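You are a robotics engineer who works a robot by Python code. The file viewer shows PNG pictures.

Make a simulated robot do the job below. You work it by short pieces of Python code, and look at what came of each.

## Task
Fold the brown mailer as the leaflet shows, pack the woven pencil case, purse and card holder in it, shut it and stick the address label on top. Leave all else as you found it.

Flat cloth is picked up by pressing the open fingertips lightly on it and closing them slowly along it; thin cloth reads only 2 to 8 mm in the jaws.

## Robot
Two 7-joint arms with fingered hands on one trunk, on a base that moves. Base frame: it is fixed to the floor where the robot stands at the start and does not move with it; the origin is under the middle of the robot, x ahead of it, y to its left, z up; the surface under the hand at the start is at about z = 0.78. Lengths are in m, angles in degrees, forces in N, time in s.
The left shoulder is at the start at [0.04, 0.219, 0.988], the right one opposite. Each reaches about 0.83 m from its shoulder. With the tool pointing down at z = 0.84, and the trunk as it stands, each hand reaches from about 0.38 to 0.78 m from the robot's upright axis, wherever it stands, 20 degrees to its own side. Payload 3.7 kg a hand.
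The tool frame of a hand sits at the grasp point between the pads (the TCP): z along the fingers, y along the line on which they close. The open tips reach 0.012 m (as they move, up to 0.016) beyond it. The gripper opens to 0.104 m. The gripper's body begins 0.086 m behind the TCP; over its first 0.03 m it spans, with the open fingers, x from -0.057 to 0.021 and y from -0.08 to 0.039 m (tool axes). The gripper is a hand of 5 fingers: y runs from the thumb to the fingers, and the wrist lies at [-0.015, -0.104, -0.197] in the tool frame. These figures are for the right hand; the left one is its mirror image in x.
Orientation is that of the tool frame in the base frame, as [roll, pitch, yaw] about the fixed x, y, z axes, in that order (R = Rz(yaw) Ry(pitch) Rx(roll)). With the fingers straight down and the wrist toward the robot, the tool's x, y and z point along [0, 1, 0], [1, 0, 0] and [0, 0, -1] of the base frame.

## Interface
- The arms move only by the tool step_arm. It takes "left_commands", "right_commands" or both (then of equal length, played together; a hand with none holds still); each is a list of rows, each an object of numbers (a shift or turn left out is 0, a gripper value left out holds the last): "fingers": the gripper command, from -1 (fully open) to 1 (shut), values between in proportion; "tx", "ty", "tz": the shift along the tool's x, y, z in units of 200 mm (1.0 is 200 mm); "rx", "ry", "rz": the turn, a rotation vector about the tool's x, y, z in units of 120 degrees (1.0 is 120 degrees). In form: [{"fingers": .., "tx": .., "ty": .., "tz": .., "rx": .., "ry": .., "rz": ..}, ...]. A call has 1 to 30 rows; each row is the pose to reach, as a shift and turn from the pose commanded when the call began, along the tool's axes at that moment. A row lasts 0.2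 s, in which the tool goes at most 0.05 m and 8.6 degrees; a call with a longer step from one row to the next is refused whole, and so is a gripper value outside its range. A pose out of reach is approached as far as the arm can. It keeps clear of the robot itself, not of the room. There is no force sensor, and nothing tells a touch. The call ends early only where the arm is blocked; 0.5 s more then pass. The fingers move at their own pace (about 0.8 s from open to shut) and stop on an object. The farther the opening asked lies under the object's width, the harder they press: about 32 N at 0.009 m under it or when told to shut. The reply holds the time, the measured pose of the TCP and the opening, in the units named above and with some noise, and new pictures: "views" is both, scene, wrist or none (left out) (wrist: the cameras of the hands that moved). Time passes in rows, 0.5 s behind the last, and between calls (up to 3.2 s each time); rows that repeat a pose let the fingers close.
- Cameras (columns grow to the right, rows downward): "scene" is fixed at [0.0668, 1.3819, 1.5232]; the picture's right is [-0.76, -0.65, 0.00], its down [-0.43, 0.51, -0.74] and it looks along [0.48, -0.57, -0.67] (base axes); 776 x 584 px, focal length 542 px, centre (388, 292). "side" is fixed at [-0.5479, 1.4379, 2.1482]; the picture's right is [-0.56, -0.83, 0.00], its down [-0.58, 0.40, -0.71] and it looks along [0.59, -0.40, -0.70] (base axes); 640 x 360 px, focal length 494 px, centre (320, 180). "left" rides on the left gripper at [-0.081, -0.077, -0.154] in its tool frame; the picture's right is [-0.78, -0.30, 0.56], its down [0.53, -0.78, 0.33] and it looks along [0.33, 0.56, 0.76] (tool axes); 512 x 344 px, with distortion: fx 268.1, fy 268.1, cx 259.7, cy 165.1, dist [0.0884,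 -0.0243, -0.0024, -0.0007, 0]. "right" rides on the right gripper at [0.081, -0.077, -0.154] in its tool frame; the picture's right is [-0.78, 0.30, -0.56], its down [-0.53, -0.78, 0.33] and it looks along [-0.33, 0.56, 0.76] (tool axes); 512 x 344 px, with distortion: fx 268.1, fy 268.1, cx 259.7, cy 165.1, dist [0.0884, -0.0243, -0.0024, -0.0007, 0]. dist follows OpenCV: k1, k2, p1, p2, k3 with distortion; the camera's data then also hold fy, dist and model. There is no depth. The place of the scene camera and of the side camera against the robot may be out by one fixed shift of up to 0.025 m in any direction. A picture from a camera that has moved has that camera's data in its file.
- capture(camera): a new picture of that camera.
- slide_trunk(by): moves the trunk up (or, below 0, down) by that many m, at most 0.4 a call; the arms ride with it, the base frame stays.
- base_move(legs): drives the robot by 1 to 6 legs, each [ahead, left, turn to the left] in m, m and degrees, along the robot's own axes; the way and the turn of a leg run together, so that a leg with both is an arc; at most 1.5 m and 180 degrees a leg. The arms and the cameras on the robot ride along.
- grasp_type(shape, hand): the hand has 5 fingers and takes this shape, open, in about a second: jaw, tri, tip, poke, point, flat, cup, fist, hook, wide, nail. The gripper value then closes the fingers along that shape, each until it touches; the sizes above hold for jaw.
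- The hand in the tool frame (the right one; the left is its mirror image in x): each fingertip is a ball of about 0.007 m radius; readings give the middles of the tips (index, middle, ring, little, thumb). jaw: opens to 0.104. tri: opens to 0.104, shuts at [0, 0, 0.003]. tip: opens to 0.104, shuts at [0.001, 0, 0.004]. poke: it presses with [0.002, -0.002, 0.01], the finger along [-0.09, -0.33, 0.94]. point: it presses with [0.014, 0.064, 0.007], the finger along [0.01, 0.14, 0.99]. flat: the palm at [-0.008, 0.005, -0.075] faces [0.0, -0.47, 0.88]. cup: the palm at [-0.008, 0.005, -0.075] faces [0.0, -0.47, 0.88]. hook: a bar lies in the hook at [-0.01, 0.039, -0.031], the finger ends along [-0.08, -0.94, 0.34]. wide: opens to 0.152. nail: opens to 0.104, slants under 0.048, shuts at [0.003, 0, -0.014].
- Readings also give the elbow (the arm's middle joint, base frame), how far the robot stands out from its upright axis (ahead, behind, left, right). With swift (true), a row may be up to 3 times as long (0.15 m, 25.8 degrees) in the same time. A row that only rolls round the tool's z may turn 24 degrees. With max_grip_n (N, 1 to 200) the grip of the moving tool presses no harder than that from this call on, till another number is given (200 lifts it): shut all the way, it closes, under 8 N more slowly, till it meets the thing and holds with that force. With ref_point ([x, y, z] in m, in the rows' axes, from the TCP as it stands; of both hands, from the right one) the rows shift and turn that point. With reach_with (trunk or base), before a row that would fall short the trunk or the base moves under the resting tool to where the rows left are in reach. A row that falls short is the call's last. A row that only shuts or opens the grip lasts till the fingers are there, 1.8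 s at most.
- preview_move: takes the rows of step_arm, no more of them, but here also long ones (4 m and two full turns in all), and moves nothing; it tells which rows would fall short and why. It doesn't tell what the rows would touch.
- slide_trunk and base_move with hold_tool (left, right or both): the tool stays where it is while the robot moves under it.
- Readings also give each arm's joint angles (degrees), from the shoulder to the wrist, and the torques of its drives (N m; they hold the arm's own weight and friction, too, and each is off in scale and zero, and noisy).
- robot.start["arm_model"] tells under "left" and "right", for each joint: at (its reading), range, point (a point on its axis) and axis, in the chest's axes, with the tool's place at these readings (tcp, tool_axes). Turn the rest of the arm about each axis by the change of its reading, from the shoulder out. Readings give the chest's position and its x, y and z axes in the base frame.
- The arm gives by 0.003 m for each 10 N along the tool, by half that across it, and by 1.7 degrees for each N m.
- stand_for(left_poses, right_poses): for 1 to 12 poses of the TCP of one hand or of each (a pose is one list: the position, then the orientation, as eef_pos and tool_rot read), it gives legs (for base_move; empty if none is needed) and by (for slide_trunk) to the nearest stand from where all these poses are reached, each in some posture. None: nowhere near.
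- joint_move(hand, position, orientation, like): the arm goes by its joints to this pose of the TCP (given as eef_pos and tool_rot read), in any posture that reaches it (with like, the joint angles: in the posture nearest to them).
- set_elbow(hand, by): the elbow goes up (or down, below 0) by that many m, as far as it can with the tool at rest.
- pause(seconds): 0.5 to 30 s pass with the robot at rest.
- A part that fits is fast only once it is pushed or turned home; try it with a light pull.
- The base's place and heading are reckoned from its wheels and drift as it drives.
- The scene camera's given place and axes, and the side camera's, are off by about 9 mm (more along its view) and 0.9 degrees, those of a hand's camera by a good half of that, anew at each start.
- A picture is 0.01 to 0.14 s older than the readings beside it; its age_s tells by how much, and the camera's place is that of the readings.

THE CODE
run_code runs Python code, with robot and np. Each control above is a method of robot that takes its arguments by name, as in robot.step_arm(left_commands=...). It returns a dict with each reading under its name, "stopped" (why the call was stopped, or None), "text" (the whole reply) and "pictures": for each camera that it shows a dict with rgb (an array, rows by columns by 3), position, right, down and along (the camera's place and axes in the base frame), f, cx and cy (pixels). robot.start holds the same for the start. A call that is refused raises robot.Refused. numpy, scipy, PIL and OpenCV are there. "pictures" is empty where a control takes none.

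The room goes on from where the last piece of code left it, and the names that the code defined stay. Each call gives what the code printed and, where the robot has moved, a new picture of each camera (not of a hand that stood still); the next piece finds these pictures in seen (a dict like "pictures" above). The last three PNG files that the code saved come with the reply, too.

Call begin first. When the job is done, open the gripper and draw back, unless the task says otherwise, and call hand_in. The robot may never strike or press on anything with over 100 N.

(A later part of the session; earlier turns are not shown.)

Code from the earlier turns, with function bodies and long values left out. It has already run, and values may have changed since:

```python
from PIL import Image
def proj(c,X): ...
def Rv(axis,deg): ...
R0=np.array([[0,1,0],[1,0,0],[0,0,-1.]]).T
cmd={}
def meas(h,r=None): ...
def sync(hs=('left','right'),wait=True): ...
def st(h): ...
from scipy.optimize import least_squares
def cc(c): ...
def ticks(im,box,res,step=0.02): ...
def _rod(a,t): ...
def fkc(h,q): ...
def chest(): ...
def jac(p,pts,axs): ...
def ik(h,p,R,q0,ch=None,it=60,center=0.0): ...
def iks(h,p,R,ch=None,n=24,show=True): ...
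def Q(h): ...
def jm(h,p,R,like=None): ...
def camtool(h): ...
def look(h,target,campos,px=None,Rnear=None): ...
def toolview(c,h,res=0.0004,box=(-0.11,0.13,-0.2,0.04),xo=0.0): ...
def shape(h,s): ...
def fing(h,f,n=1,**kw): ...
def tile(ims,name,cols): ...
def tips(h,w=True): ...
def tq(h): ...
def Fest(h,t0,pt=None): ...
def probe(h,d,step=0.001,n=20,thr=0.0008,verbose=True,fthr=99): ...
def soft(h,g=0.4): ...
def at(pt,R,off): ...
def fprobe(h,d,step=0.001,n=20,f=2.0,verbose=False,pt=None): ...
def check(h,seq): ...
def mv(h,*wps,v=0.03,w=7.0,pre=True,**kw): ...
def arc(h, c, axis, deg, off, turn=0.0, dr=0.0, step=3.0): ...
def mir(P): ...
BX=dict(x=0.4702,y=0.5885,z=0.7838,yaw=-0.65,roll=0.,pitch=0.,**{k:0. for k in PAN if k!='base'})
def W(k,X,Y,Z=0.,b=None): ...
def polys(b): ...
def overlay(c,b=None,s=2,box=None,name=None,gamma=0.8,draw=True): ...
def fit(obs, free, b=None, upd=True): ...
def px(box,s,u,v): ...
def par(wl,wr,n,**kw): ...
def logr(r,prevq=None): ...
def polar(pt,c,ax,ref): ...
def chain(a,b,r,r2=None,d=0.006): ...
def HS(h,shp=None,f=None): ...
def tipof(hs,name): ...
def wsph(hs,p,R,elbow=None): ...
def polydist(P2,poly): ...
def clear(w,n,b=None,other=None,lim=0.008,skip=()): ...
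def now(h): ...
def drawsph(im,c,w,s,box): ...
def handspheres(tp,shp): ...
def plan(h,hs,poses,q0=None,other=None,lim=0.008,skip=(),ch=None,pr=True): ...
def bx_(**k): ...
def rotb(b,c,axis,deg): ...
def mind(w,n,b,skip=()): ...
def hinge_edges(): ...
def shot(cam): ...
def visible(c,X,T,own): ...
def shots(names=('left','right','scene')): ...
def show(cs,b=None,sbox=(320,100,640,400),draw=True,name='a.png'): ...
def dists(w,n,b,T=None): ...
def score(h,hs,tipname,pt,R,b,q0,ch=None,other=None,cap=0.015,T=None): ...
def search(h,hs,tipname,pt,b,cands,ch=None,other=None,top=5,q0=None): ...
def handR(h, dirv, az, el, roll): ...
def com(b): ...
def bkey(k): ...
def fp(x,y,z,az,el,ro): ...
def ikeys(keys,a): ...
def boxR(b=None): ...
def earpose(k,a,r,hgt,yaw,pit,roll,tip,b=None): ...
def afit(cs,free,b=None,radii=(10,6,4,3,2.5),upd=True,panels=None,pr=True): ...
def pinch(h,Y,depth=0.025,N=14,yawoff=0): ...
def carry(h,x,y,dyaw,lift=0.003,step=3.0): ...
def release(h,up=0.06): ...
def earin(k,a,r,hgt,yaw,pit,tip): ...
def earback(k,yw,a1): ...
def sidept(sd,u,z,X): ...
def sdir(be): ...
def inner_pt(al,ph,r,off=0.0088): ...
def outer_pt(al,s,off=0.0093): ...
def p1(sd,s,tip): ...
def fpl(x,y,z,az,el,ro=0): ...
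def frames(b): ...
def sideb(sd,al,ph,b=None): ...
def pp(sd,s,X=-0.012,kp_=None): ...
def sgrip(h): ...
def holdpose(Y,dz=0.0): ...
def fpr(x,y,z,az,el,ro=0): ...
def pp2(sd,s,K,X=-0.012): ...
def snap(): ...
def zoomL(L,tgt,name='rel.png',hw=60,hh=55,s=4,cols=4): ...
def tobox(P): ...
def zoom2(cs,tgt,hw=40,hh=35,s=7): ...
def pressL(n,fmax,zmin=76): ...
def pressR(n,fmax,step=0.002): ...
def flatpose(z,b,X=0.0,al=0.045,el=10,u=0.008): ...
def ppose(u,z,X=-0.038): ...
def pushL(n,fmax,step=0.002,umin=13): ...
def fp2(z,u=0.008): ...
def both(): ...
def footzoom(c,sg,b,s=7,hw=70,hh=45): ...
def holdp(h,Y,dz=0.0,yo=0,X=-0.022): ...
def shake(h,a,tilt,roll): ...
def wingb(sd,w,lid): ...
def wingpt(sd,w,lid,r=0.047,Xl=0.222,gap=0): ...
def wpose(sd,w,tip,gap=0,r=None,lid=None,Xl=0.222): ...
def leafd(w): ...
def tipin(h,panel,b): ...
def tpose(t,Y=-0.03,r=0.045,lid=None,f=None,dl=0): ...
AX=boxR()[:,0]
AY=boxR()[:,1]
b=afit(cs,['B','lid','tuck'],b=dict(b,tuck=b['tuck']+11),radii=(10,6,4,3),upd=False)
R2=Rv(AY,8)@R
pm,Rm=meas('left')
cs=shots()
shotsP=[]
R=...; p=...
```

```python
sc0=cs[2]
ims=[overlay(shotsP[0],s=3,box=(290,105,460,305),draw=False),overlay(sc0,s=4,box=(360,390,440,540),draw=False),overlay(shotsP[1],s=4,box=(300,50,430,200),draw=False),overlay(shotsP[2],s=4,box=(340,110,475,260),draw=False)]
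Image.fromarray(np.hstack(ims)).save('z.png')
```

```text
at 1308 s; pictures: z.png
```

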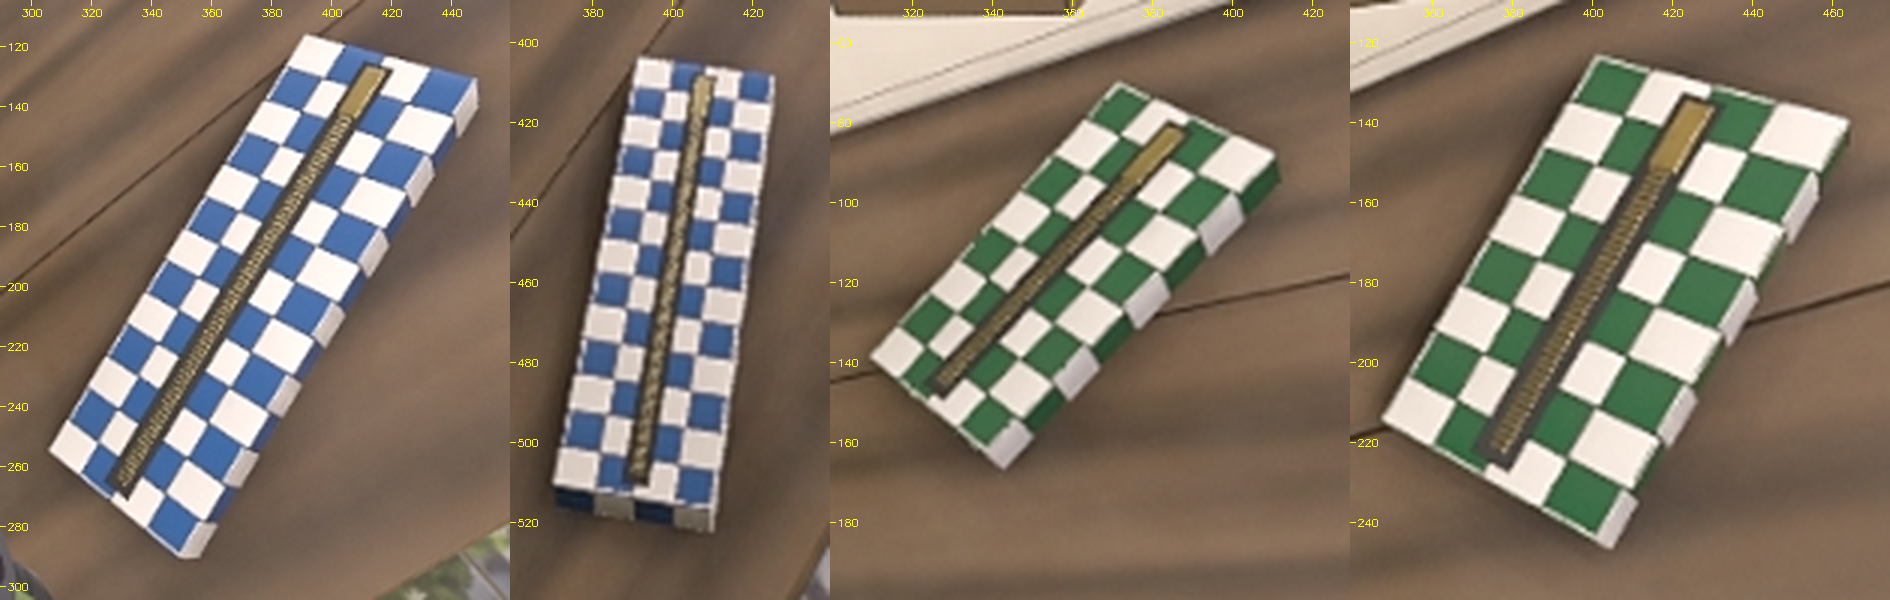

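```python
def fitbox(obs,x0):
    # obs: cam, sl, sw, top(1/0), u, v ; params cx,cy,az(narrow dir),L,Wd,H
    def pt(x,sl,sw,top):
        a=np.radians(x[2]); n=np.array([np.cos(a),np.sin(a),0]); l=np.array([-np.sin(a),np.cos(a),0])
        return np.array([x[0],x[1],0.7805+top*x[5]])+sl*x[3]/2*l+sw*x[4]/2*n
    f=lambda x: np.concatenate([proj(cc(c),pt(x,sl,sw,t))-[u,v] for c,sl,sw,t,u,v in obs])
    s=least_squares(f,x0,x_scale=[.001,.001,1,.001,.001,.001]); print(np.round(s.x,4),np.round(np.linalg.norm(s.fun.reshape(-1,2),axis=1),1)); return s.x
a_,b_,c_=shotsP
PC=fitbox([(a_,-1,1,1,391.5,115.7),(a_,-1,-1,1,448,131),(a_,1,1,1,305.5,254.5),(a_,1,-1,1,350,289.5),(a_,-1,-1,0,449,139.5),(a_,1,-1,0,355.5,290),
 (sc0,-1,1,1,391.5,403.3),(sc0,-1,-1,1,425.5,408),(sc0,1,1,1,370,510),(sc0,1,-1,1,410.5,516),(sc0,1,-1,0,410,522)],[0.34,1.04,32,0.18,0.055,0.02])
PU=fitbox([(b_,-1,1,1,371.3,69.5),(b_,-1,-1,1,410.5,87.5),(b_,1,1,1,309.3,138.3),(b_,1,-1,1,337.5,162.5),(b_,-1,-1,0,412,94.5),(b_,1,-1,0,343,166.5),
 (c_,-1,1,1,401.3,123),(c_,-1,-1,1,464,139.3),(c_,1,1,1,347.3,214),(c_,1,-1,1,400.5,244),(c_,1,-1,0,404.5,246.5)],[0.56,1.17,40,0.11,0.055,0.02])
```

```text
[ 0.3301  1.0409 30.5181  0.1774  0.0546  0.0188] [0.5 0.5 0.5 0.5 0.3 0.2 0.1 0.2 0.6 0.4 0.4]
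[ 0.5474  1.1619 51.8324  0.1091  0.054   0.016 ] [0.2 0.4 0.3 1.  0.5 0.3 0.1 0.1 0.2 0.8 0.7]
at 1308 s; pictures: none, as the robot has not moved
```

```python
import inspect
cs=shots()
print(BX)
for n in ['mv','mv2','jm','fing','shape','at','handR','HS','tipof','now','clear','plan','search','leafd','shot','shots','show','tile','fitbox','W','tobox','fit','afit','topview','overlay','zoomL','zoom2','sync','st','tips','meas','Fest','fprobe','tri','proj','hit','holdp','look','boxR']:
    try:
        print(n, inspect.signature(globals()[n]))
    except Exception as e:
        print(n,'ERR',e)
st()
from PIL import Image
Image.fromarray(cs[2]['rgb'] if isinstance(cs[2],dict) else cs[2].rgb).save('/tmp/scene.png')
print(type(cs[2]), cs[2].keys() if isinstance(cs[2],dict) else dir(cs[2]))
```

```text
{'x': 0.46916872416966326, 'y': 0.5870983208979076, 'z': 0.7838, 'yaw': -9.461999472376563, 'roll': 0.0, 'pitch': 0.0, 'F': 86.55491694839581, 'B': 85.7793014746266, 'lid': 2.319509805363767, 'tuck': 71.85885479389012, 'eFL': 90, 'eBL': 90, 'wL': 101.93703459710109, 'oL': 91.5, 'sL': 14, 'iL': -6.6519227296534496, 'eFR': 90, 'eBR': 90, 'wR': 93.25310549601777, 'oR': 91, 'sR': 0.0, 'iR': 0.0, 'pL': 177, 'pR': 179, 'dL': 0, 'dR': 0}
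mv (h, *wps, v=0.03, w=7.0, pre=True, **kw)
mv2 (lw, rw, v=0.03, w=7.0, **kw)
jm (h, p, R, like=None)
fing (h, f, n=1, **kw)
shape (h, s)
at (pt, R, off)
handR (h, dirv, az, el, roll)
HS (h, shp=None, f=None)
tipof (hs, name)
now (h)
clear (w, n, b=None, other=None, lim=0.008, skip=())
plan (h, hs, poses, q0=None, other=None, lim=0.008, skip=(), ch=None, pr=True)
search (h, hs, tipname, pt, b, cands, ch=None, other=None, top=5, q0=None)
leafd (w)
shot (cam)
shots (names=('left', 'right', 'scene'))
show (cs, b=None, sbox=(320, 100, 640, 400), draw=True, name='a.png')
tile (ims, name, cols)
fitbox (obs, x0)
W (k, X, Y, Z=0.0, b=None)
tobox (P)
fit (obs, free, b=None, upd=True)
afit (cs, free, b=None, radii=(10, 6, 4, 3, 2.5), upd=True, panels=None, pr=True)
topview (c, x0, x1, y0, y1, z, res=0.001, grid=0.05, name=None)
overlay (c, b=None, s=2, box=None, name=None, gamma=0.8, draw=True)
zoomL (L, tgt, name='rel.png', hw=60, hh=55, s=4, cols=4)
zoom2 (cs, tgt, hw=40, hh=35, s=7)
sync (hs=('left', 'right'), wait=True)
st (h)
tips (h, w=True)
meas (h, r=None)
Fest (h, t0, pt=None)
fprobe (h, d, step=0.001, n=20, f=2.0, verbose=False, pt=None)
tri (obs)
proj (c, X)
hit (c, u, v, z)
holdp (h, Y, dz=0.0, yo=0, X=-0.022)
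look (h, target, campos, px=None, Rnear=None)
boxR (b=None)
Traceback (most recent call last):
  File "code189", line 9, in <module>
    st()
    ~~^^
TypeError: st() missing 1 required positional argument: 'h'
at 1308 s; pictures: none, as the robot has not moved
```

```python
st('left');st('right')
print(cs[2].keys())
Image.fromarray(cs[2]['rgb']).save('/tmp/scene.png')
Image.fromarray(cs[0]['rgb']).save('/tmp/left.png')
Image.fromarray(cs[1]['rgb']).save('/tmp/right.png')
```

```text
left pos [0.4991 1.2394 0.9231] rot [-179.9    0.   109.9] err mm [-0.9 -0.6  3.1] deg 0.1 w 0.1012 q [86, 72, -90, 54, 89, -48, 4]
right pos [0.3991 0.422  1.019 ] rot [165.1  -0.1 115. ] err mm [-0.9  2.  -1. ] deg 0.1 w 0.0611 q [60, 64, -48, 135, 57, -69, 42]
dict_keys(['position', 'right', 'down', 'along', 'f', 'cx', 'cy', 'age_s', 'rgb', 'cam', 'i', 'occ'])
at 1308 s; pictures: scene.png, left.png, right.png
```

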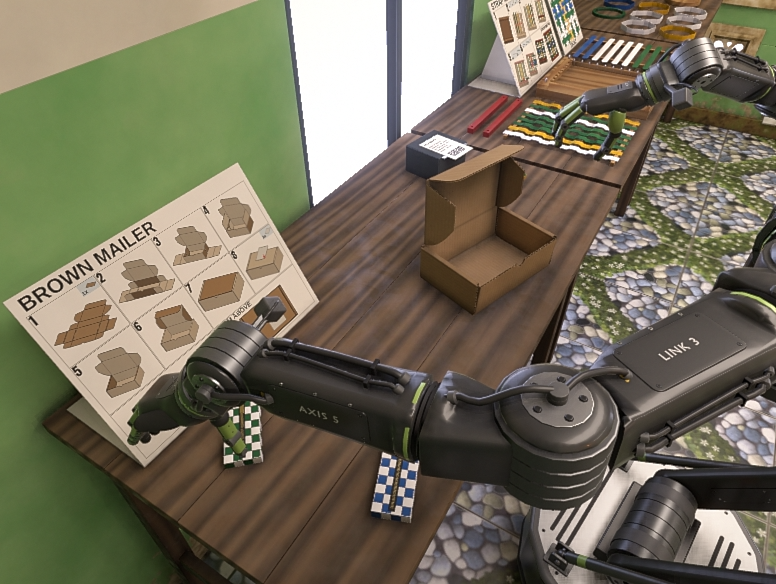

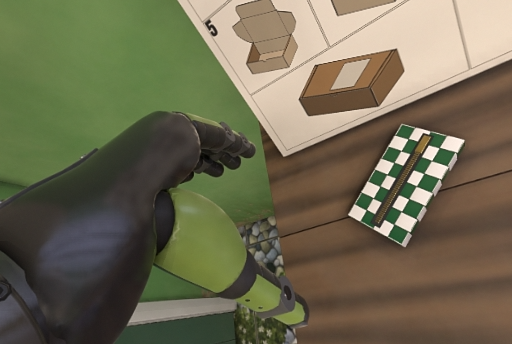

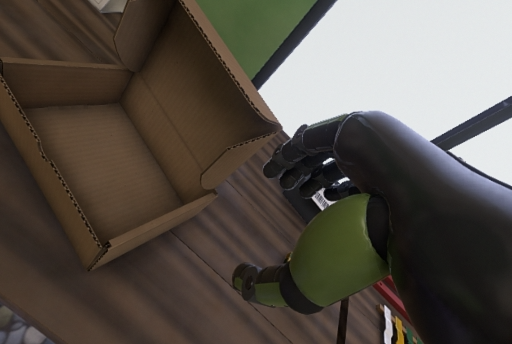

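```python
for f in [-1,-0.6,-0.4,-0.3,-0.2,-0.1,0,0.2]:
    hs=HS('left','jaw',f); print(f,[np.round(tipof(hs,n),4).tolist() for n in ['indexT','middleT','ringT','thumbT']])
print(set(hs[1]))
print(PC,PU)
def itemsph(L,Wd,H,c):
    # spheres filling an item, in tool frame; long side along tool x
    r=H/2; out=[]
    for x in np.linspace(-L/2+r*0.6,L/2-r*0.6,14):
        for y in np.linspace(-Wd/2+r*0.6,Wd/2-r*0.6,5): out.append([c[0]+x,c[1]+y,c[2],r])
    return np.array(out)
def withitem(hs,L,Wd,H,c):
    s=itemsph(L,Wd,H,c); return np.vstack([hs[0],s]),np.concatenate([hs[1],np.array(['item']*len(s))])
hsP=withitem(HS('left','jaw',-0.1),0.177,0.0546,0.019,[0.003,0,0.010])
Rbx=boxR()@R0
def boxpose(X,Y,Z,R=None,off=(0.003,0,0.010)):
    R=Rbx if R is None else R
    return at(W('base',X,Y,Z),R,off),R
ws=plan('left',hsP,[boxpose(X,-0.003,Z) for X,Z in [(-0.06,0.13),(-0.03,0.11),(-0.022,0.09),(-0.015,0.07),(-0.01,0.05),(0.0,0.03),(0.005,0.0105),(0.012,0.0105)]],lim=0.012,other=now('right'))
hsO=HS('left','jaw',-0.3)
ws=plan('left',hsO,[boxpose(X,-0.003,Z) for X,Z in [(0.012,0.0105),(0.005,0.0105),(0.0,0.0105),(0.0,0.04),(-0.01,0.07),(-0.02,0.1)]],lim=0.012)
```

```text
-1 [[-0.0058, 0.0586, 0.0032], [0.0117, 0.0585, 0.0047], [0.0277, 0.0607, 0.0003], [0.0001, -0.0588, 0.002]]
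-0.6 [[-0.0055, 0.0483, 0.0037], [0.0115, 0.048, 0.0043], [0.0275, 0.05, 0.0001], [0.0004, -0.0489, 0.0026]]
-0.4 [[-0.0054, 0.0431, 0.0039], [0.0115, 0.0427, 0.0041], [0.0275, 0.0446, 0.0], [0.0005, -0.044, 0.003]]
-0.3 [[-0.0053, 0.0405, 0.004], [0.0114, 0.0401, 0.004], [0.0274, 0.0419, -0.0001], [0.0006, -0.0415, 0.0031]]
-0.2 [[-0.0052, 0.038, 0.0042], [0.0114, 0.0375, 0.0039], [0.0274, 0.0393, -0.0001], [0.0007, -0.039, 0.0033]]
-0.1 [[-0.0052, 0.0354, 0.0043], [0.0113, 0.0348, 0.0038], [0.0273, 0.0366, -0.0002], [0.0007, -0.0366, 0.0034]]
0 [[-0.0051, 0.0328, 0.0044], [0.0113, 0.0322, 0.0037], [0.0273, 0.0339, -0.0002], [0.0008, -0.0341, 0.0036]]
0.2 [[-0.0055, 0.027, 0.0043], [0.0109, 0.026, 0.0036], [0.0271, 0.028, 0.0002], [0.0006, -0.0269, 0.0029]]
{np.str_('middle1'), np.str_('middle2'), np.str_('indexT'), np.str_('index1'), np.str_('ringT'), np.str_('wrist'), np.str_('cam'), np.str_('ring2'), np.str_('thumb1'), np.str_('littleT'), np.str_('palm'), np.str_('index2'), np.str_('middleT'), np.str_('thumb2'), np.str_('thumb3'), np.str_('thumbT'), np.str_('ring3'), np.str_('middle3'), np.str_('little2'), np.str_('little3'), np.str_('ring1'), np.str_('index3'), np.str_('little1')}
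[ 0.3301  1.0409 30.5181  0.1774  0.0546  0.0188] [ 0.5474  1.1619 51.8324  0.1091  0.054   0.016 ]
0 [0.409 0.591 0.924] ik ok m29 [91, 22, -97, 115, 50, -81, 89] {}
1 [0.439 0.586 0.904] ik ok m36 [86, 21, -95, 108, 47, -79, 84] {}
2 [0.446 0.585 0.884] ik ok m36 [81, 21, -93, 106, 44, -79, 82] {}
3 [0.453 0.584 0.864] ik ok m37 [77, 20, -92, 103, 40, -78, 79] {}
4 [0.458 0.583 0.844] ik ok m38 [73, 20, -90, 101, 37, -77, 77] {}
5 [0.468 0.581 0.824] ik ok m39 [68, 19, -88, 97, 34, -76, 74] {'B:middle1': 11, 'B:middle2': 11, 'lid:middle1': 11, 'lid:middle2': 11}
6 [0.473 0.58  0.804] ik ok m41 [64, 18, -86, 94, 30, -74, 72] {'base:indexT': 9, 'base:item': 1, 'base:middleT': 10, 'base:thumbT': 10, 'B:ring2': 10, 'B:middle1': 5, 'B:middle2': 5, 'B:ring1': 10, 'table:item': 4}
7 [0.48  0.579 0.804] ik ok m40 [64, 17, -84, 92, 30, -74, 70] {'base:indexT': 9, 'base:item': 1, 'base:middleT': 10, 'base:thumbT': 10, 'B:middle1': -2, 'B:middle2': -2, 'B:index1': 9, 'B:index2': 9, 'B:middle3': 6, 'B:ring2': 3, 'B:ring1': 3, 'B:index3': 11, 'B:ring3': 7, 'lid:middle1': 9, 'lid:ring2': 10, 'lid:ring1': 10, 'table:item': 4}
0 [0.48  0.579 0.804] ik ok m41 [67, 18, -89, 92, 33, -72, 74] {'base:indexT': 9, 'base:middleT': 9, 'base:thumbT': 10, 'B:middle1': -4, 'B:middle2': -4, 'B:index1': 7, 'B:index2': 7, 'B:middle3': 1, 'B:ring2': 2, 'B:ring1': 2, 'B:index3': 7, 'B:ring3': 3, 'lid:ring2': 8, 'lid:middle1': 7, 'lid:middle2': 10, 'lid:ring1': 8}
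1 [0.473 0.58  0.804] ik ok m41 [65, 18, -86, 94, 31, -74, 72] {'base:indexT': 9, 'base:middleT': 9, 'base:thumbT': 10, 'B:middle1': 3, 'B:middle2': 3, 'B:middle3': 8, 'B:ring2': 9, 'B:ring1': 9, 'B:ring3': 10}
2 [0.468 0.581 0.804] ik ok m40 [63, 18, -85, 95, 30, -75, 72] {'base:indexT': 9, 'base:middleT': 9, 'base:thumbT': 10, 'B:middle1': 8, 'B:middle2': 8}
3 [0.468 0.581 0.834] ik ok m38 [68, 19, -86, 98, 34, -77, 73] {'B:middle2': 12, 'lid:middle1': 10, 'lid:middle2': 10}
4 [0.458 0.583 0.864] ik ok m36 [74, 20, -89, 102, 39, -79, 77] {}
5 [0.448 0.584 0.894] ik ok m35 [81, 21, -92, 106, 44, -80, 80] {}
at 1308 s; pictures: none, as the robot has not moved
```

```python
OFF=np.array([0.003,0,0.004])
RP=Rv('z',PC[2])@R0
gP=at([PC[0],PC[1],0.7805+0.0098],RP,OFF)
ws=plan('left',HS('left','jaw',-0.6),[(gP+[0,0,dz],RP) for dz in (0.12,0.05,0)],lim=0.02)
mv('left',(np.array([0.42,1.14,0.93]),RP,-0.7),(gP+[0,0,0.10],RP,-0.7),(gP+[0,0,0.045],RP,-0.7))
def boxpts(x,z0=0.7805):
    a=np.radians(x[2]); n=np.array([np.cos(a),np.sin(a),0]); l=np.array([-np.sin(a),np.cos(a),0])
    return np.array([np.array([x[0],x[1],z0+t*x[5]])+sl*x[3]/2*l+sw*x[4]/2*n for t in(0,1) for sl,sw in[(-1,-1),(-1,1),(1,1),(1,-1)]])
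import cv2
def drawpts(c,P,s=2,edges=None,col=(255,0,0),im=None,gamma=0.8):
    if im is None: im=cv2.resize((255*(c['rgb']/255.)**gamma).astype(np.uint8),None,fx=s,fy=s,interpolation=cv2.INTER_CUBIC)
    uv=np.array([proj(c,p) for p in P]); uv=(uv+0.5)*s-0.5
    edges=edges or [(0,1),(1,2),(2,3),(3,0),(4,5),(5,6),(6,7),(7,4),(0,4),(1,5),(2,6),(3,7)]
    for i,j in edges:
        pp=np.array([proj(c,P[i]*(1-t)+P[j]*t) for t in np.linspace(0,1,8)]); pp=(pp+0.5)*s-0.5
        cv2.polylines(im,[np.round(pp*16).astype(np.int32)],False,col,1,cv2.LINE_AA,4)
    return im
c=shot('left')
Image.fromarray(drawpts(c,boxpts(PC))).save('a.png')
```

```text
0 [0.332 1.038 0.914] ik ok m14 [72, 99, -83, 130, 49, -65, 73] {}
1 [0.332 1.038 0.844] ik ok m18 [55, 95, -82, 126, 36, -57, 85] {}
2 [0.332 1.038 0.794] ik ok m23 [44, 91, -79, 121, 26, -53, 92] {'table:middle2': 15, 'table:index2': 18, 'table:middle3': 7, 'table:ringT': 7, 'table:middleT': 3, 'table:indexT': 3, 'table:thumb3': 9, 'table:index3': 8, 'table:thumbT': 4, 'table:ring3': 11}
left pos [0.3303 1.0385 0.8394] rot [-179.8   -0.2  120.5] err mm [-1.3  0.2  0.1] deg 0.3 w 0.0892 q [75, 95, -100, 126, 36, -58, 82]
at 1311 s; pictures: scene, left, side, a.png
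```

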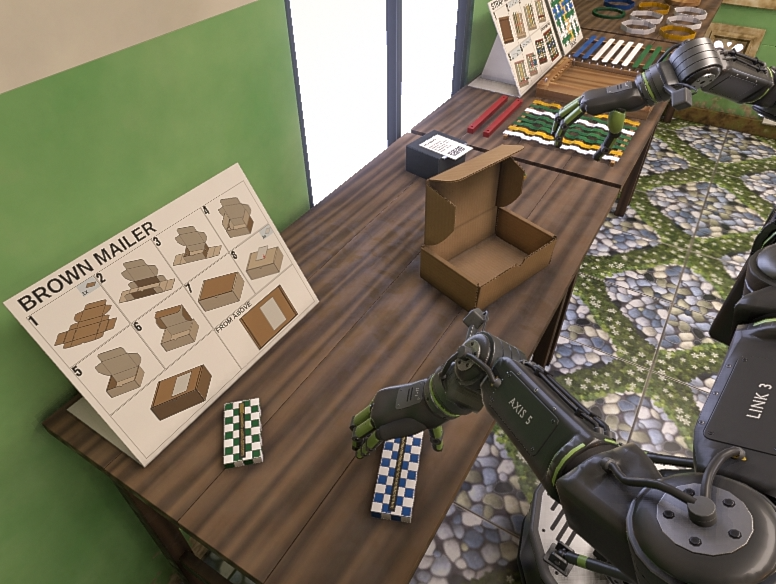

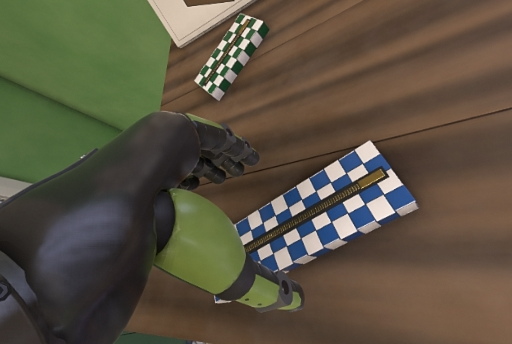

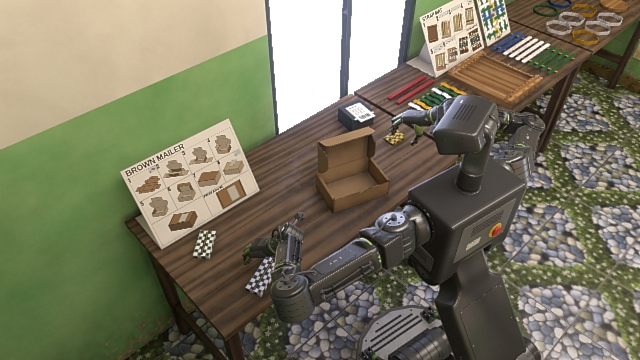

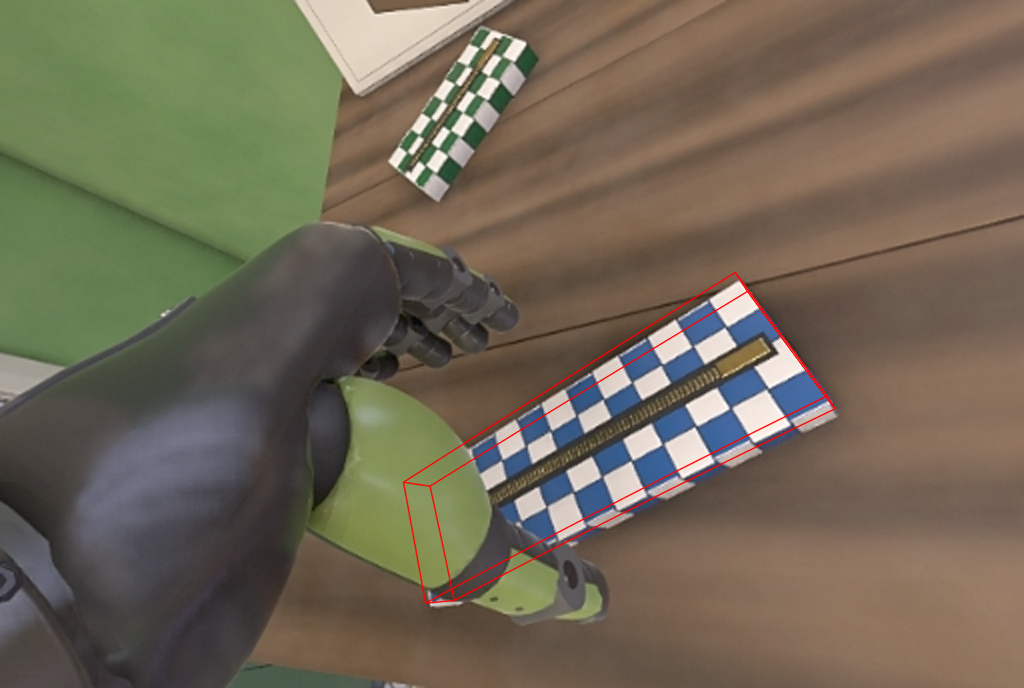

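```python
gP2=gP-0.0025*RP[:,1]+[0.001,0,0]
mv('left',(gP2+[0,0,0.02],RP,-0.5),(gP2,RP,-0.5),v=0.012)
mv('left',(gP2,RP,-0.25),quiet=True,max_grip_n=15)
fing('left',0.3,3,max_grip_n=15); st('left'); print(tips('left'))
mv('left',(gP2+[0,0,0.02],RP),v=0.008)
mv('left',(gP2+[0,0,0.06],RP),v=0.02)
```

```text
left pos [0.3299 1.0368 0.7947] rot [-179.8   -0.2  120.5] err mm [-0.6 -0.2  0.4] deg 0.3 w 0.0783 q [70, 91, -104, 122, 28, -54, 91]
left pos [0.3297 1.0367 0.7947] rot [-179.8   -0.3  120.5] err mm [-0.8 -0.3  0.4] deg 0.4 w 0.0488 q [70, 91, -104, 122, 28, -54, 91]
[[0.3601 1.0475 0.7906]
 [0.3518 1.0626 0.7909]
 [0.3432 1.0763 0.795 ]
 [0.3323 1.0873 0.8064]
 [0.3027 1.0192 0.7924]]
left pos [0.3302 1.0373 0.8141] rot [-179.8   -0.2  120.5] err mm [-0.3  0.3 -0.2] deg 0.3 w 0.0482 q [71, 93, -102, 124, 31, -56, 87]
left pos [0.3304 1.0359 0.8536] rot [-179.8   -0.2  120.5] err mm [-0.1 -1.1 -0.7] deg 0.3 w 0.0483 q [74, 96, -96, 128, 39, -60, 81]
at 1317 s; pictures: scene, left, side
```

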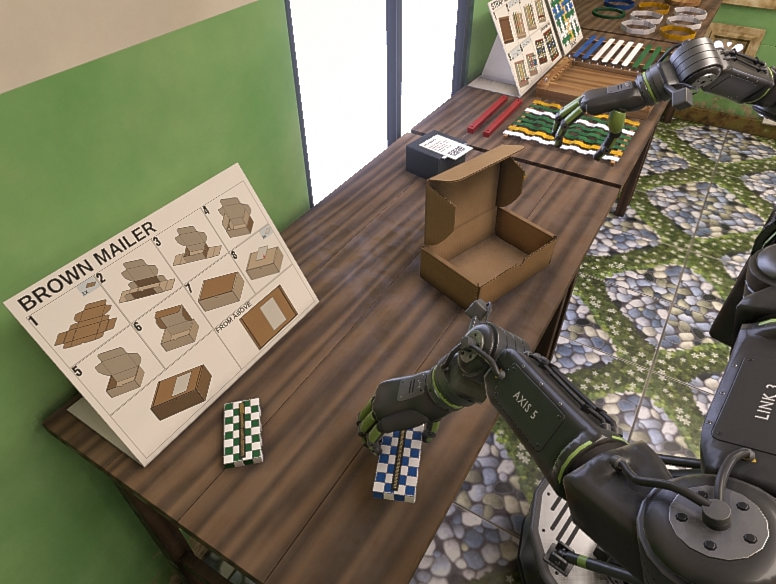

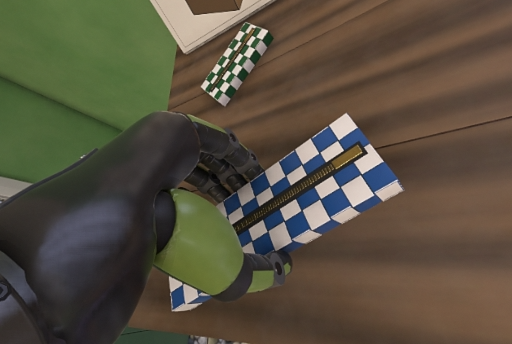

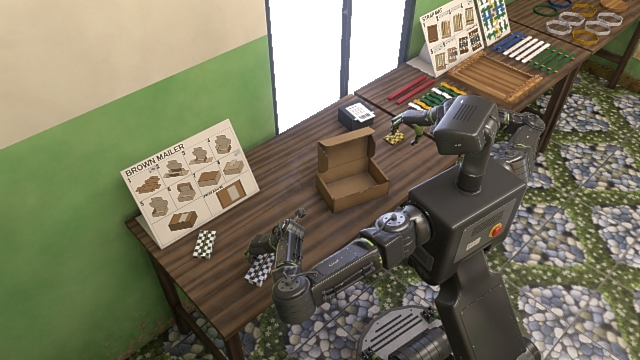

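```python
def inhand(h,L,Wd,H,c,Rt=np.eye(3)):
    p,R=meas(h)
    return np.array([p+R@(np.array(c)+Rt@np.array([sl*L/2,sw*Wd/2,-t*H/2])) for t in(-1,1) for sl,sw in[(-1,-1),(-1,1),(1,1),(1,-1)]])
mv('left',(gP2+[0.01,-0.02,0.135],RP),(np.array([0.38,0.80,0.93]),Rv('z',8)@R0),boxpose(-0.045,-0.003,0.125,off=OFF),v=0.025)
cs=shots()
print(leafd(now('left')))
im=drawpts(cs[0],inhand('left',0.177,0.051,0.019,OFF))
Image.fromarray(im).save('a.png')
show(cs,name='b.png')
```

```text
left pos [0.4242 0.5885 0.9126] rot [180.    0.   80.4] err mm [ 0.4 -0.1 -0.2] deg 0.1 w 0.0482 q [84, 22, -90, 112, 47, -84, 83]
(np.float64(0.35), 'littleT')
at 1323 s; pictures: scene, left, side, a.png, b.png
```

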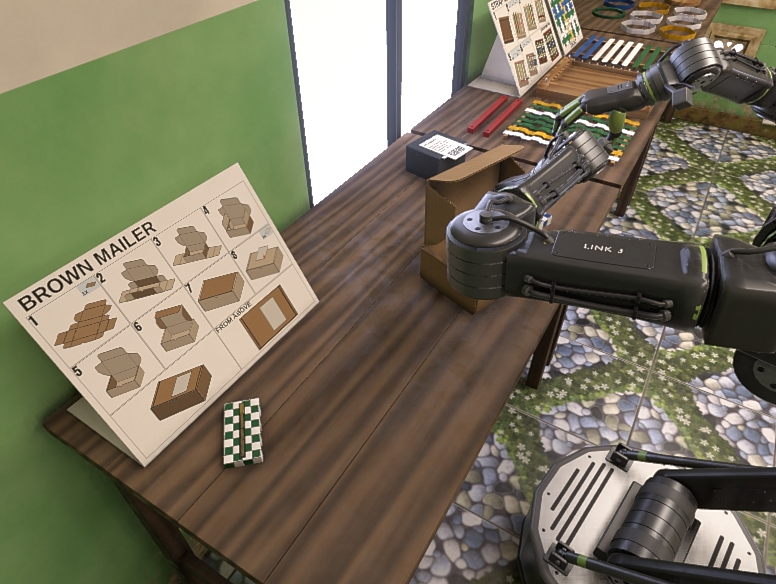

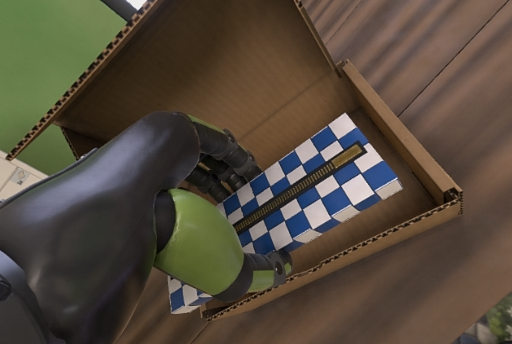

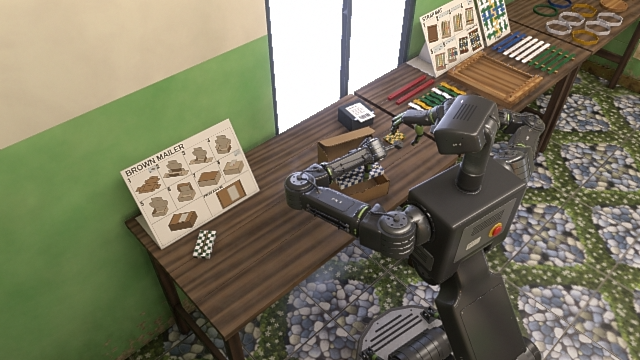

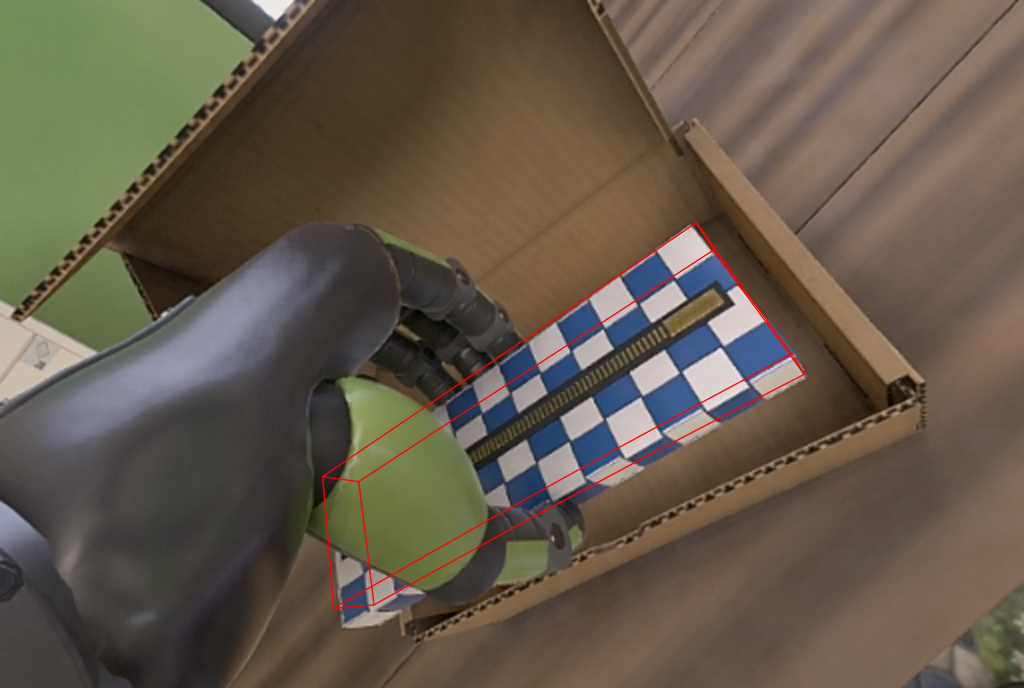

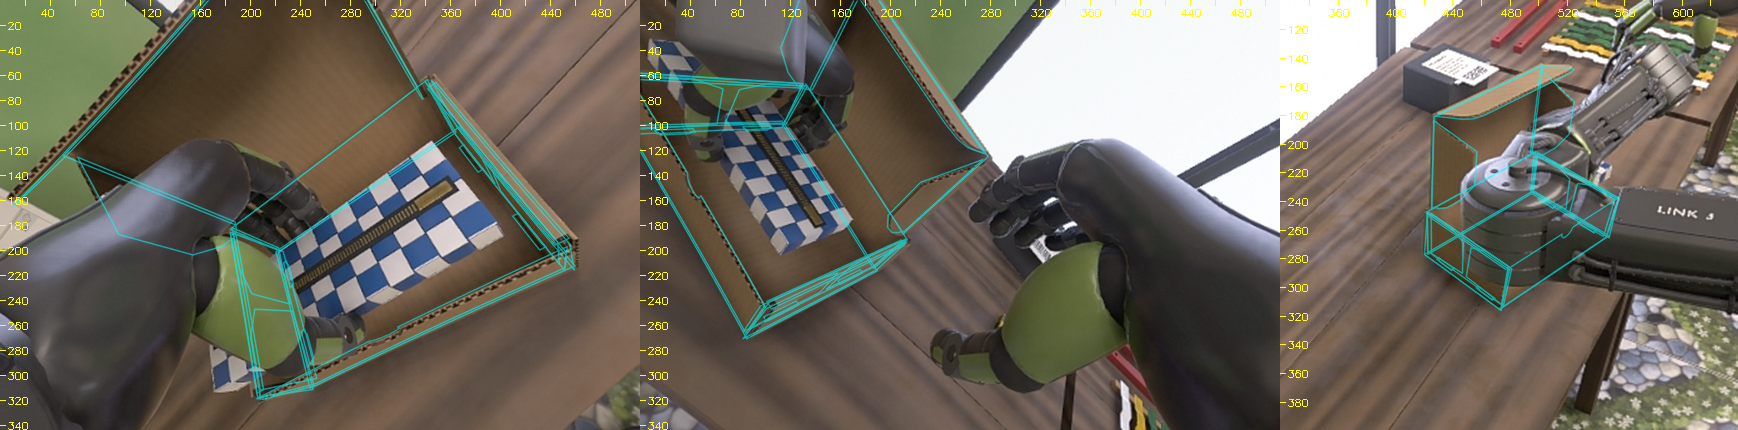

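```python
Rbx=boxR()@Rv('z',-1.5)@R0
path=[boxpose(X,-0.003,Z,Rbx,OFF) for X,Z in [(-0.03,0.11),(-0.022,0.09),(-0.018,0.07),(-0.015,0.05),(-0.008,0.03),(0.0,0.018)]]
hsP=withitem(HS('left'),0.177,0.052,0.019,OFF)
ws=plan('left',hsP,path,lim=0.012,other=now('right'))
mv('left',*path[:4],v=0.012)
cs=shots(); show(cs,name='b.png',draw=False)
mv('left',*path[4:],v=0.01)
cs=shots(); show(cs,name='a.png',draw=False)
```

```text
0 [0.439 0.586 0.898] ik ok m35 [84, 23, -93, 109, 46, -79, 81] {}
1 [0.446 0.585 0.878] ik ok m37 [80, 22, -92, 106, 43, -78, 79] {}
2 [0.45  0.584 0.858] ik ok m38 [76, 22, -91, 104, 40, -77, 78] {'iR:item': 12}
3 [0.453 0.584 0.838] ik ok m38 [72, 21, -89, 102, 36, -77, 76] {'iR:item': 12}
4 [0.46  0.583 0.818] ik ok m40 [68, 21, -88, 99, 33, -75, 73] {'iR:item': 12}
5 [0.468 0.581 0.806] ik ok m41 [65, 20, -86, 96, 32, -74, 71] {'base:indexT': 11, 'base:item': 9, 'base:middleT': 11, 'base:thumbT': 11, 'B:middle1': 11, 'B:middle2': 11, 'iR:item': 12, 'table:item': 12}
left pos [0.4536 0.583  0.8363] rot [-179.8    0.    79. ] err mm [ 0.3 -0.7 -1.5] deg 0.2 w 0.0481 q [77, 21, -95, 102, 39, -74, 80]
left pos [0.4669 0.5819 0.8035] rot [-179.8   -0.1   79. ] err mm [-1.2  0.7 -2.3] deg 0.2 w 0.0481 q [73, 19, -96, 96, 36, -70, 79]
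at 1326 s; pictures: scene, left, side, b.png, a.png
```

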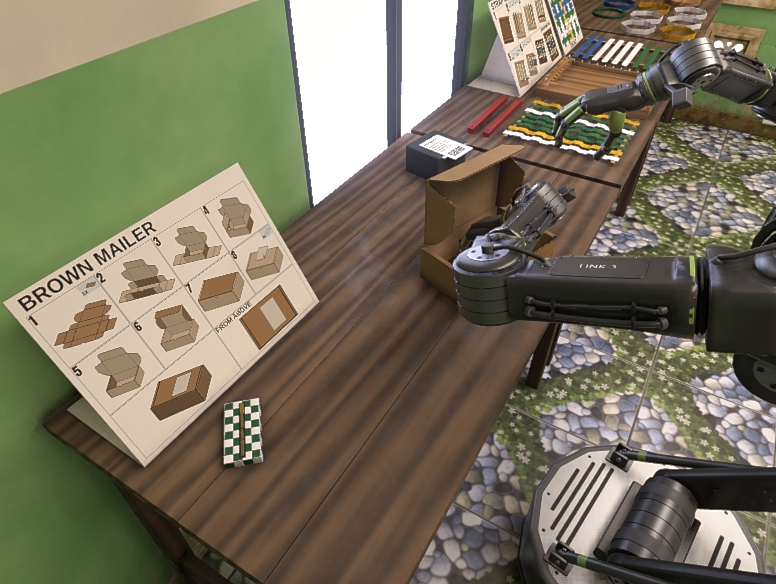

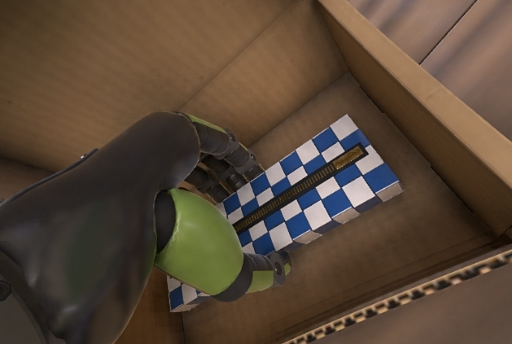

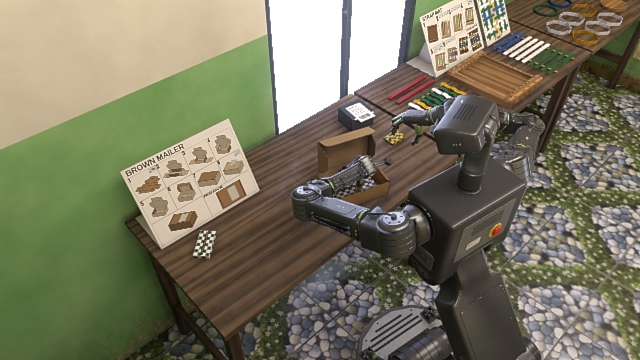

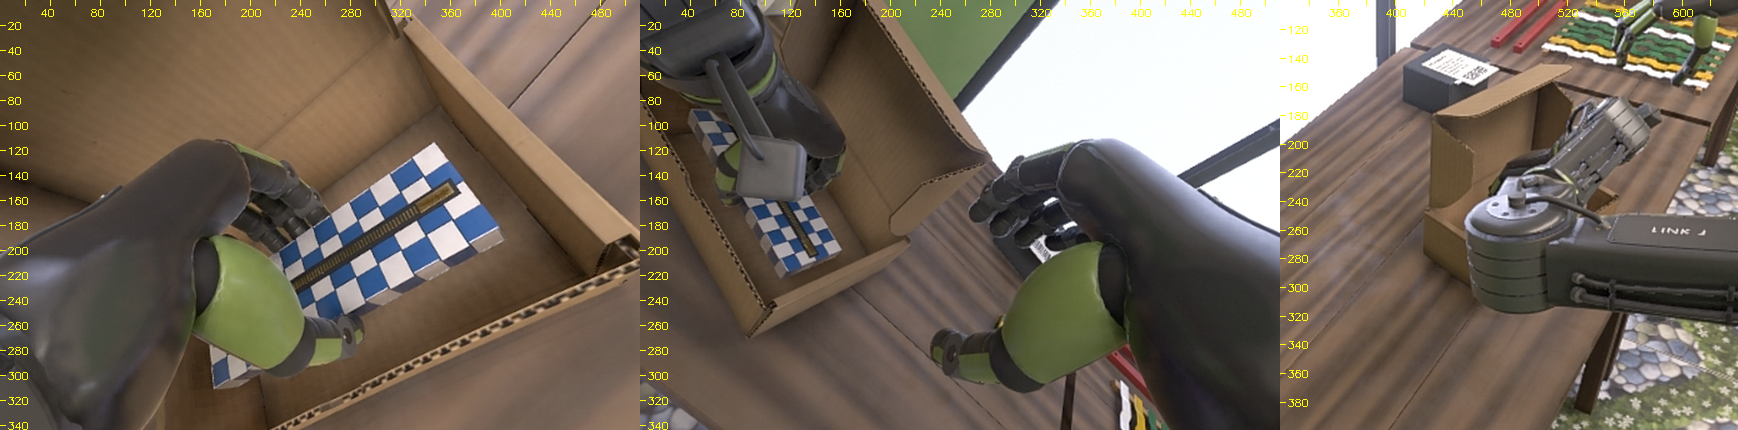

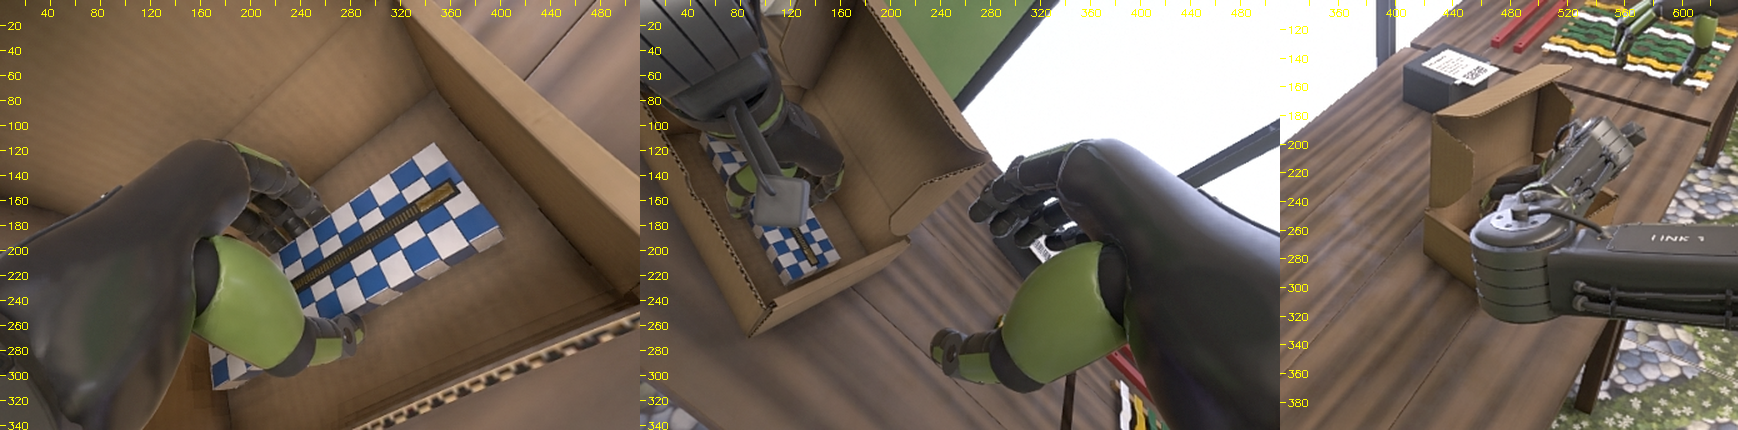

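```python
p,R=boxpose(0.003,-0.002,0.0115,Rbx,OFF)
mv('left',(p,R),v=0.004); sync('left'); st('left')
p=cmd['left'][0].copy(); p[2]=0.7985; mv('left',(p,R),v=0.004)
fing('left',-0.05,2); fing('left',-0.25,3); st('left')
path=[boxpose(X,-0.002,Z,Rbx,OFF) for X,Z in [(0.003,0.028),(-0.005,0.05),(-0.015,0.08),(-0.03,0.115),(-0.05,0.135)]]
ws=plan('left',HS('left'),path,lim=0.008)
mv('left',*path,v=0.015)
cs=shots(); show(cs,name='a.png',draw=True)
```

```text
left pos [0.471  0.5816 0.7981] rot [-179.8    0.    79. ] err mm [-0.2 -0.1 -1.2] deg 0.2 w 0.0481 q [74, 19, -97, 95, 36, -69, 79]
left pos [0.4708 0.5817 0.7981] rot [-179.8    0.    79. ] err mm [0. 0. 0.] deg 0.0 w 0.0481 q [74, 19, -97, 95, 36, -69, 79]
left pos [0.4708 0.5817 0.7981] rot [-179.8    0.    79. ] err mm [ 0.   0.  -0.4] deg 0.2 w 0.0481 q [74, 19, -97, 95, 36, -69, 79]
left pos [0.4708 0.5817 0.7982] rot [-179.8    0.    79. ] err mm [ 0.   0.  -0.3] deg 0.2 w 0.0651 q [74, 19, -97, 95, 36, -69, 79]
0 [0.471 0.582 0.816] ik ok m42 [69, 20, -88, 96, 34, -73, 73] {'B:middle1': 6, 'B:middle2': 6, 'lid:middle1': 7, 'lid:middle2': 7}
1 [0.463 0.583 0.838] ik ok m39 [71, 21, -87, 100, 36, -76, 73] {}
2 [0.453 0.585 0.868] ik ok m37 [76, 22, -89, 104, 41, -78, 76] {}
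3 [0.439 0.587 0.903] ik ok m35 [84, 23, -92, 109, 47, -79, 80] {}
4 [0.419 0.59  0.923] ik ok m30 [90, 24, -95, 114, 51, -80, 85] {}
left pos [0.4198 0.5908 0.9218] rot [-179.9    0.    79.1] err mm [ 0.9  0.4 -1. ] deg 0.1 w 0.0653 q [84, 23, -89, 114, 48, -85, 81]
at 1333 s; pictures: scene, left, side, a.png
```

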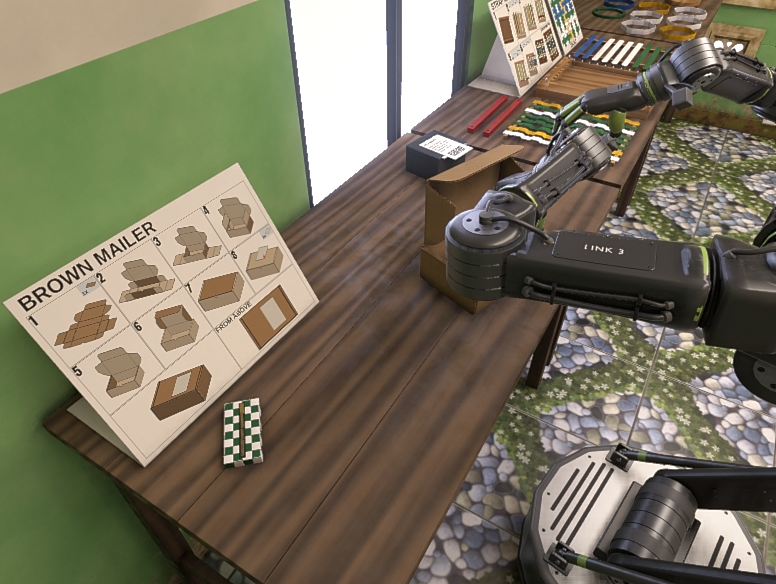

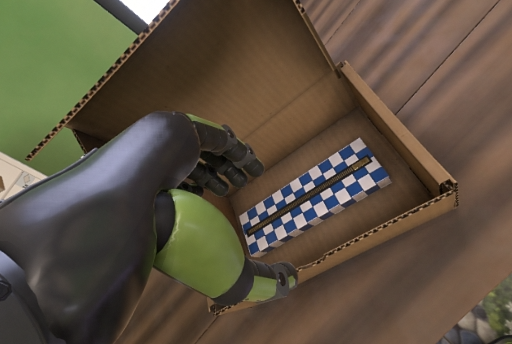

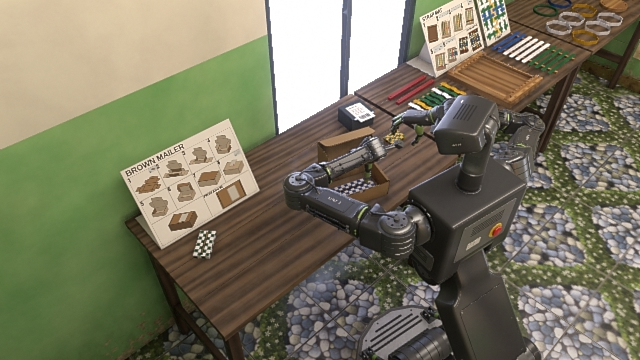

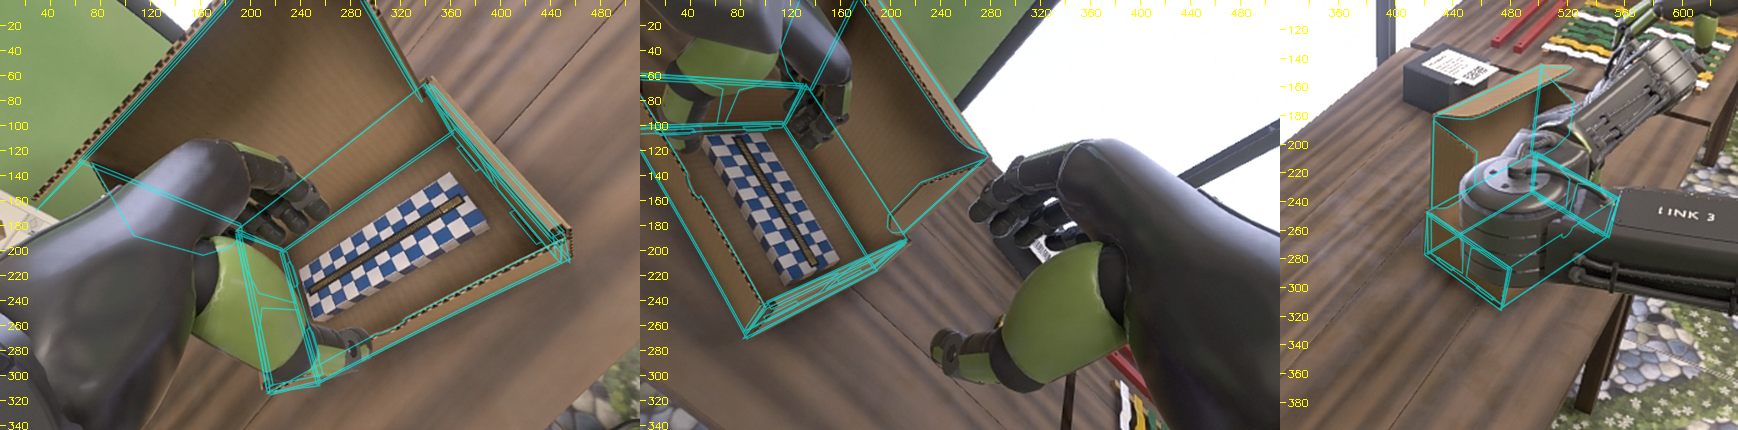

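```python
cPC=cs
RU=Rv('z',PU[2])@R0
gU=at([PU[0]-0.001,PU[1]-0.002,0.7805+0.0092],RU,OFF)
for f in(-0.4,):
    ws=plan('left',HS('left','jaw',f),[(np.array([0.38,0.8,0.93]),Rv('z',10)@R0),(np.array([0.45,1.05,0.92]),Rv('z',40)@R0)]+[(gU+[0,0,dz],RU) for dz in (0.10,0.05,0)],lim=0.01)
    print([leafd(w) for w in ws])
im=drawpts(cPC[0],boxpts([*W('base',0.003,-0.002)[:2],BX['yaw'],0.177,0.052,0.019],0.784),s=3)
Image.fromarray(im[200:900,600:1450]).save('a.png')
```

```text
0 [0.38 0.8  0.93] ik ok m9 [88, 60, -92, 135, 49, -85, 88] {}
1 [0.45 1.05 0.92] ik ok m39 [79, 78, -83, 105, 51, -75, 74] {}
2 [0.549 1.158 0.894] ik ok m49 [76, 60, -78, 61, 52, -66, 61] {}
3 [0.549 1.158 0.844] ik ok m54 [69, 57, -74, 58, 49, -61, 63] {}
4 [0.549 1.158 0.794] ik ok m50 [63, 54, -72, 52, 47, -56, 63] {'table:middle3': 6, 'table:ringT': 6, 'table:middleT': 2, 'table:indexT': 2, 'table:thumb3': 8, 'table:index3': 7, 'table:thumbT': 3}
[(np.float64(0.283), 'middle2'), (np.float64(0.196), 'indexT'), (np.float64(0.089), 'indexT'), (np.float64(0.065), 'indexT'), (np.float64(0.043), 'index3')]
at 1333 s; pictures: a.png
```

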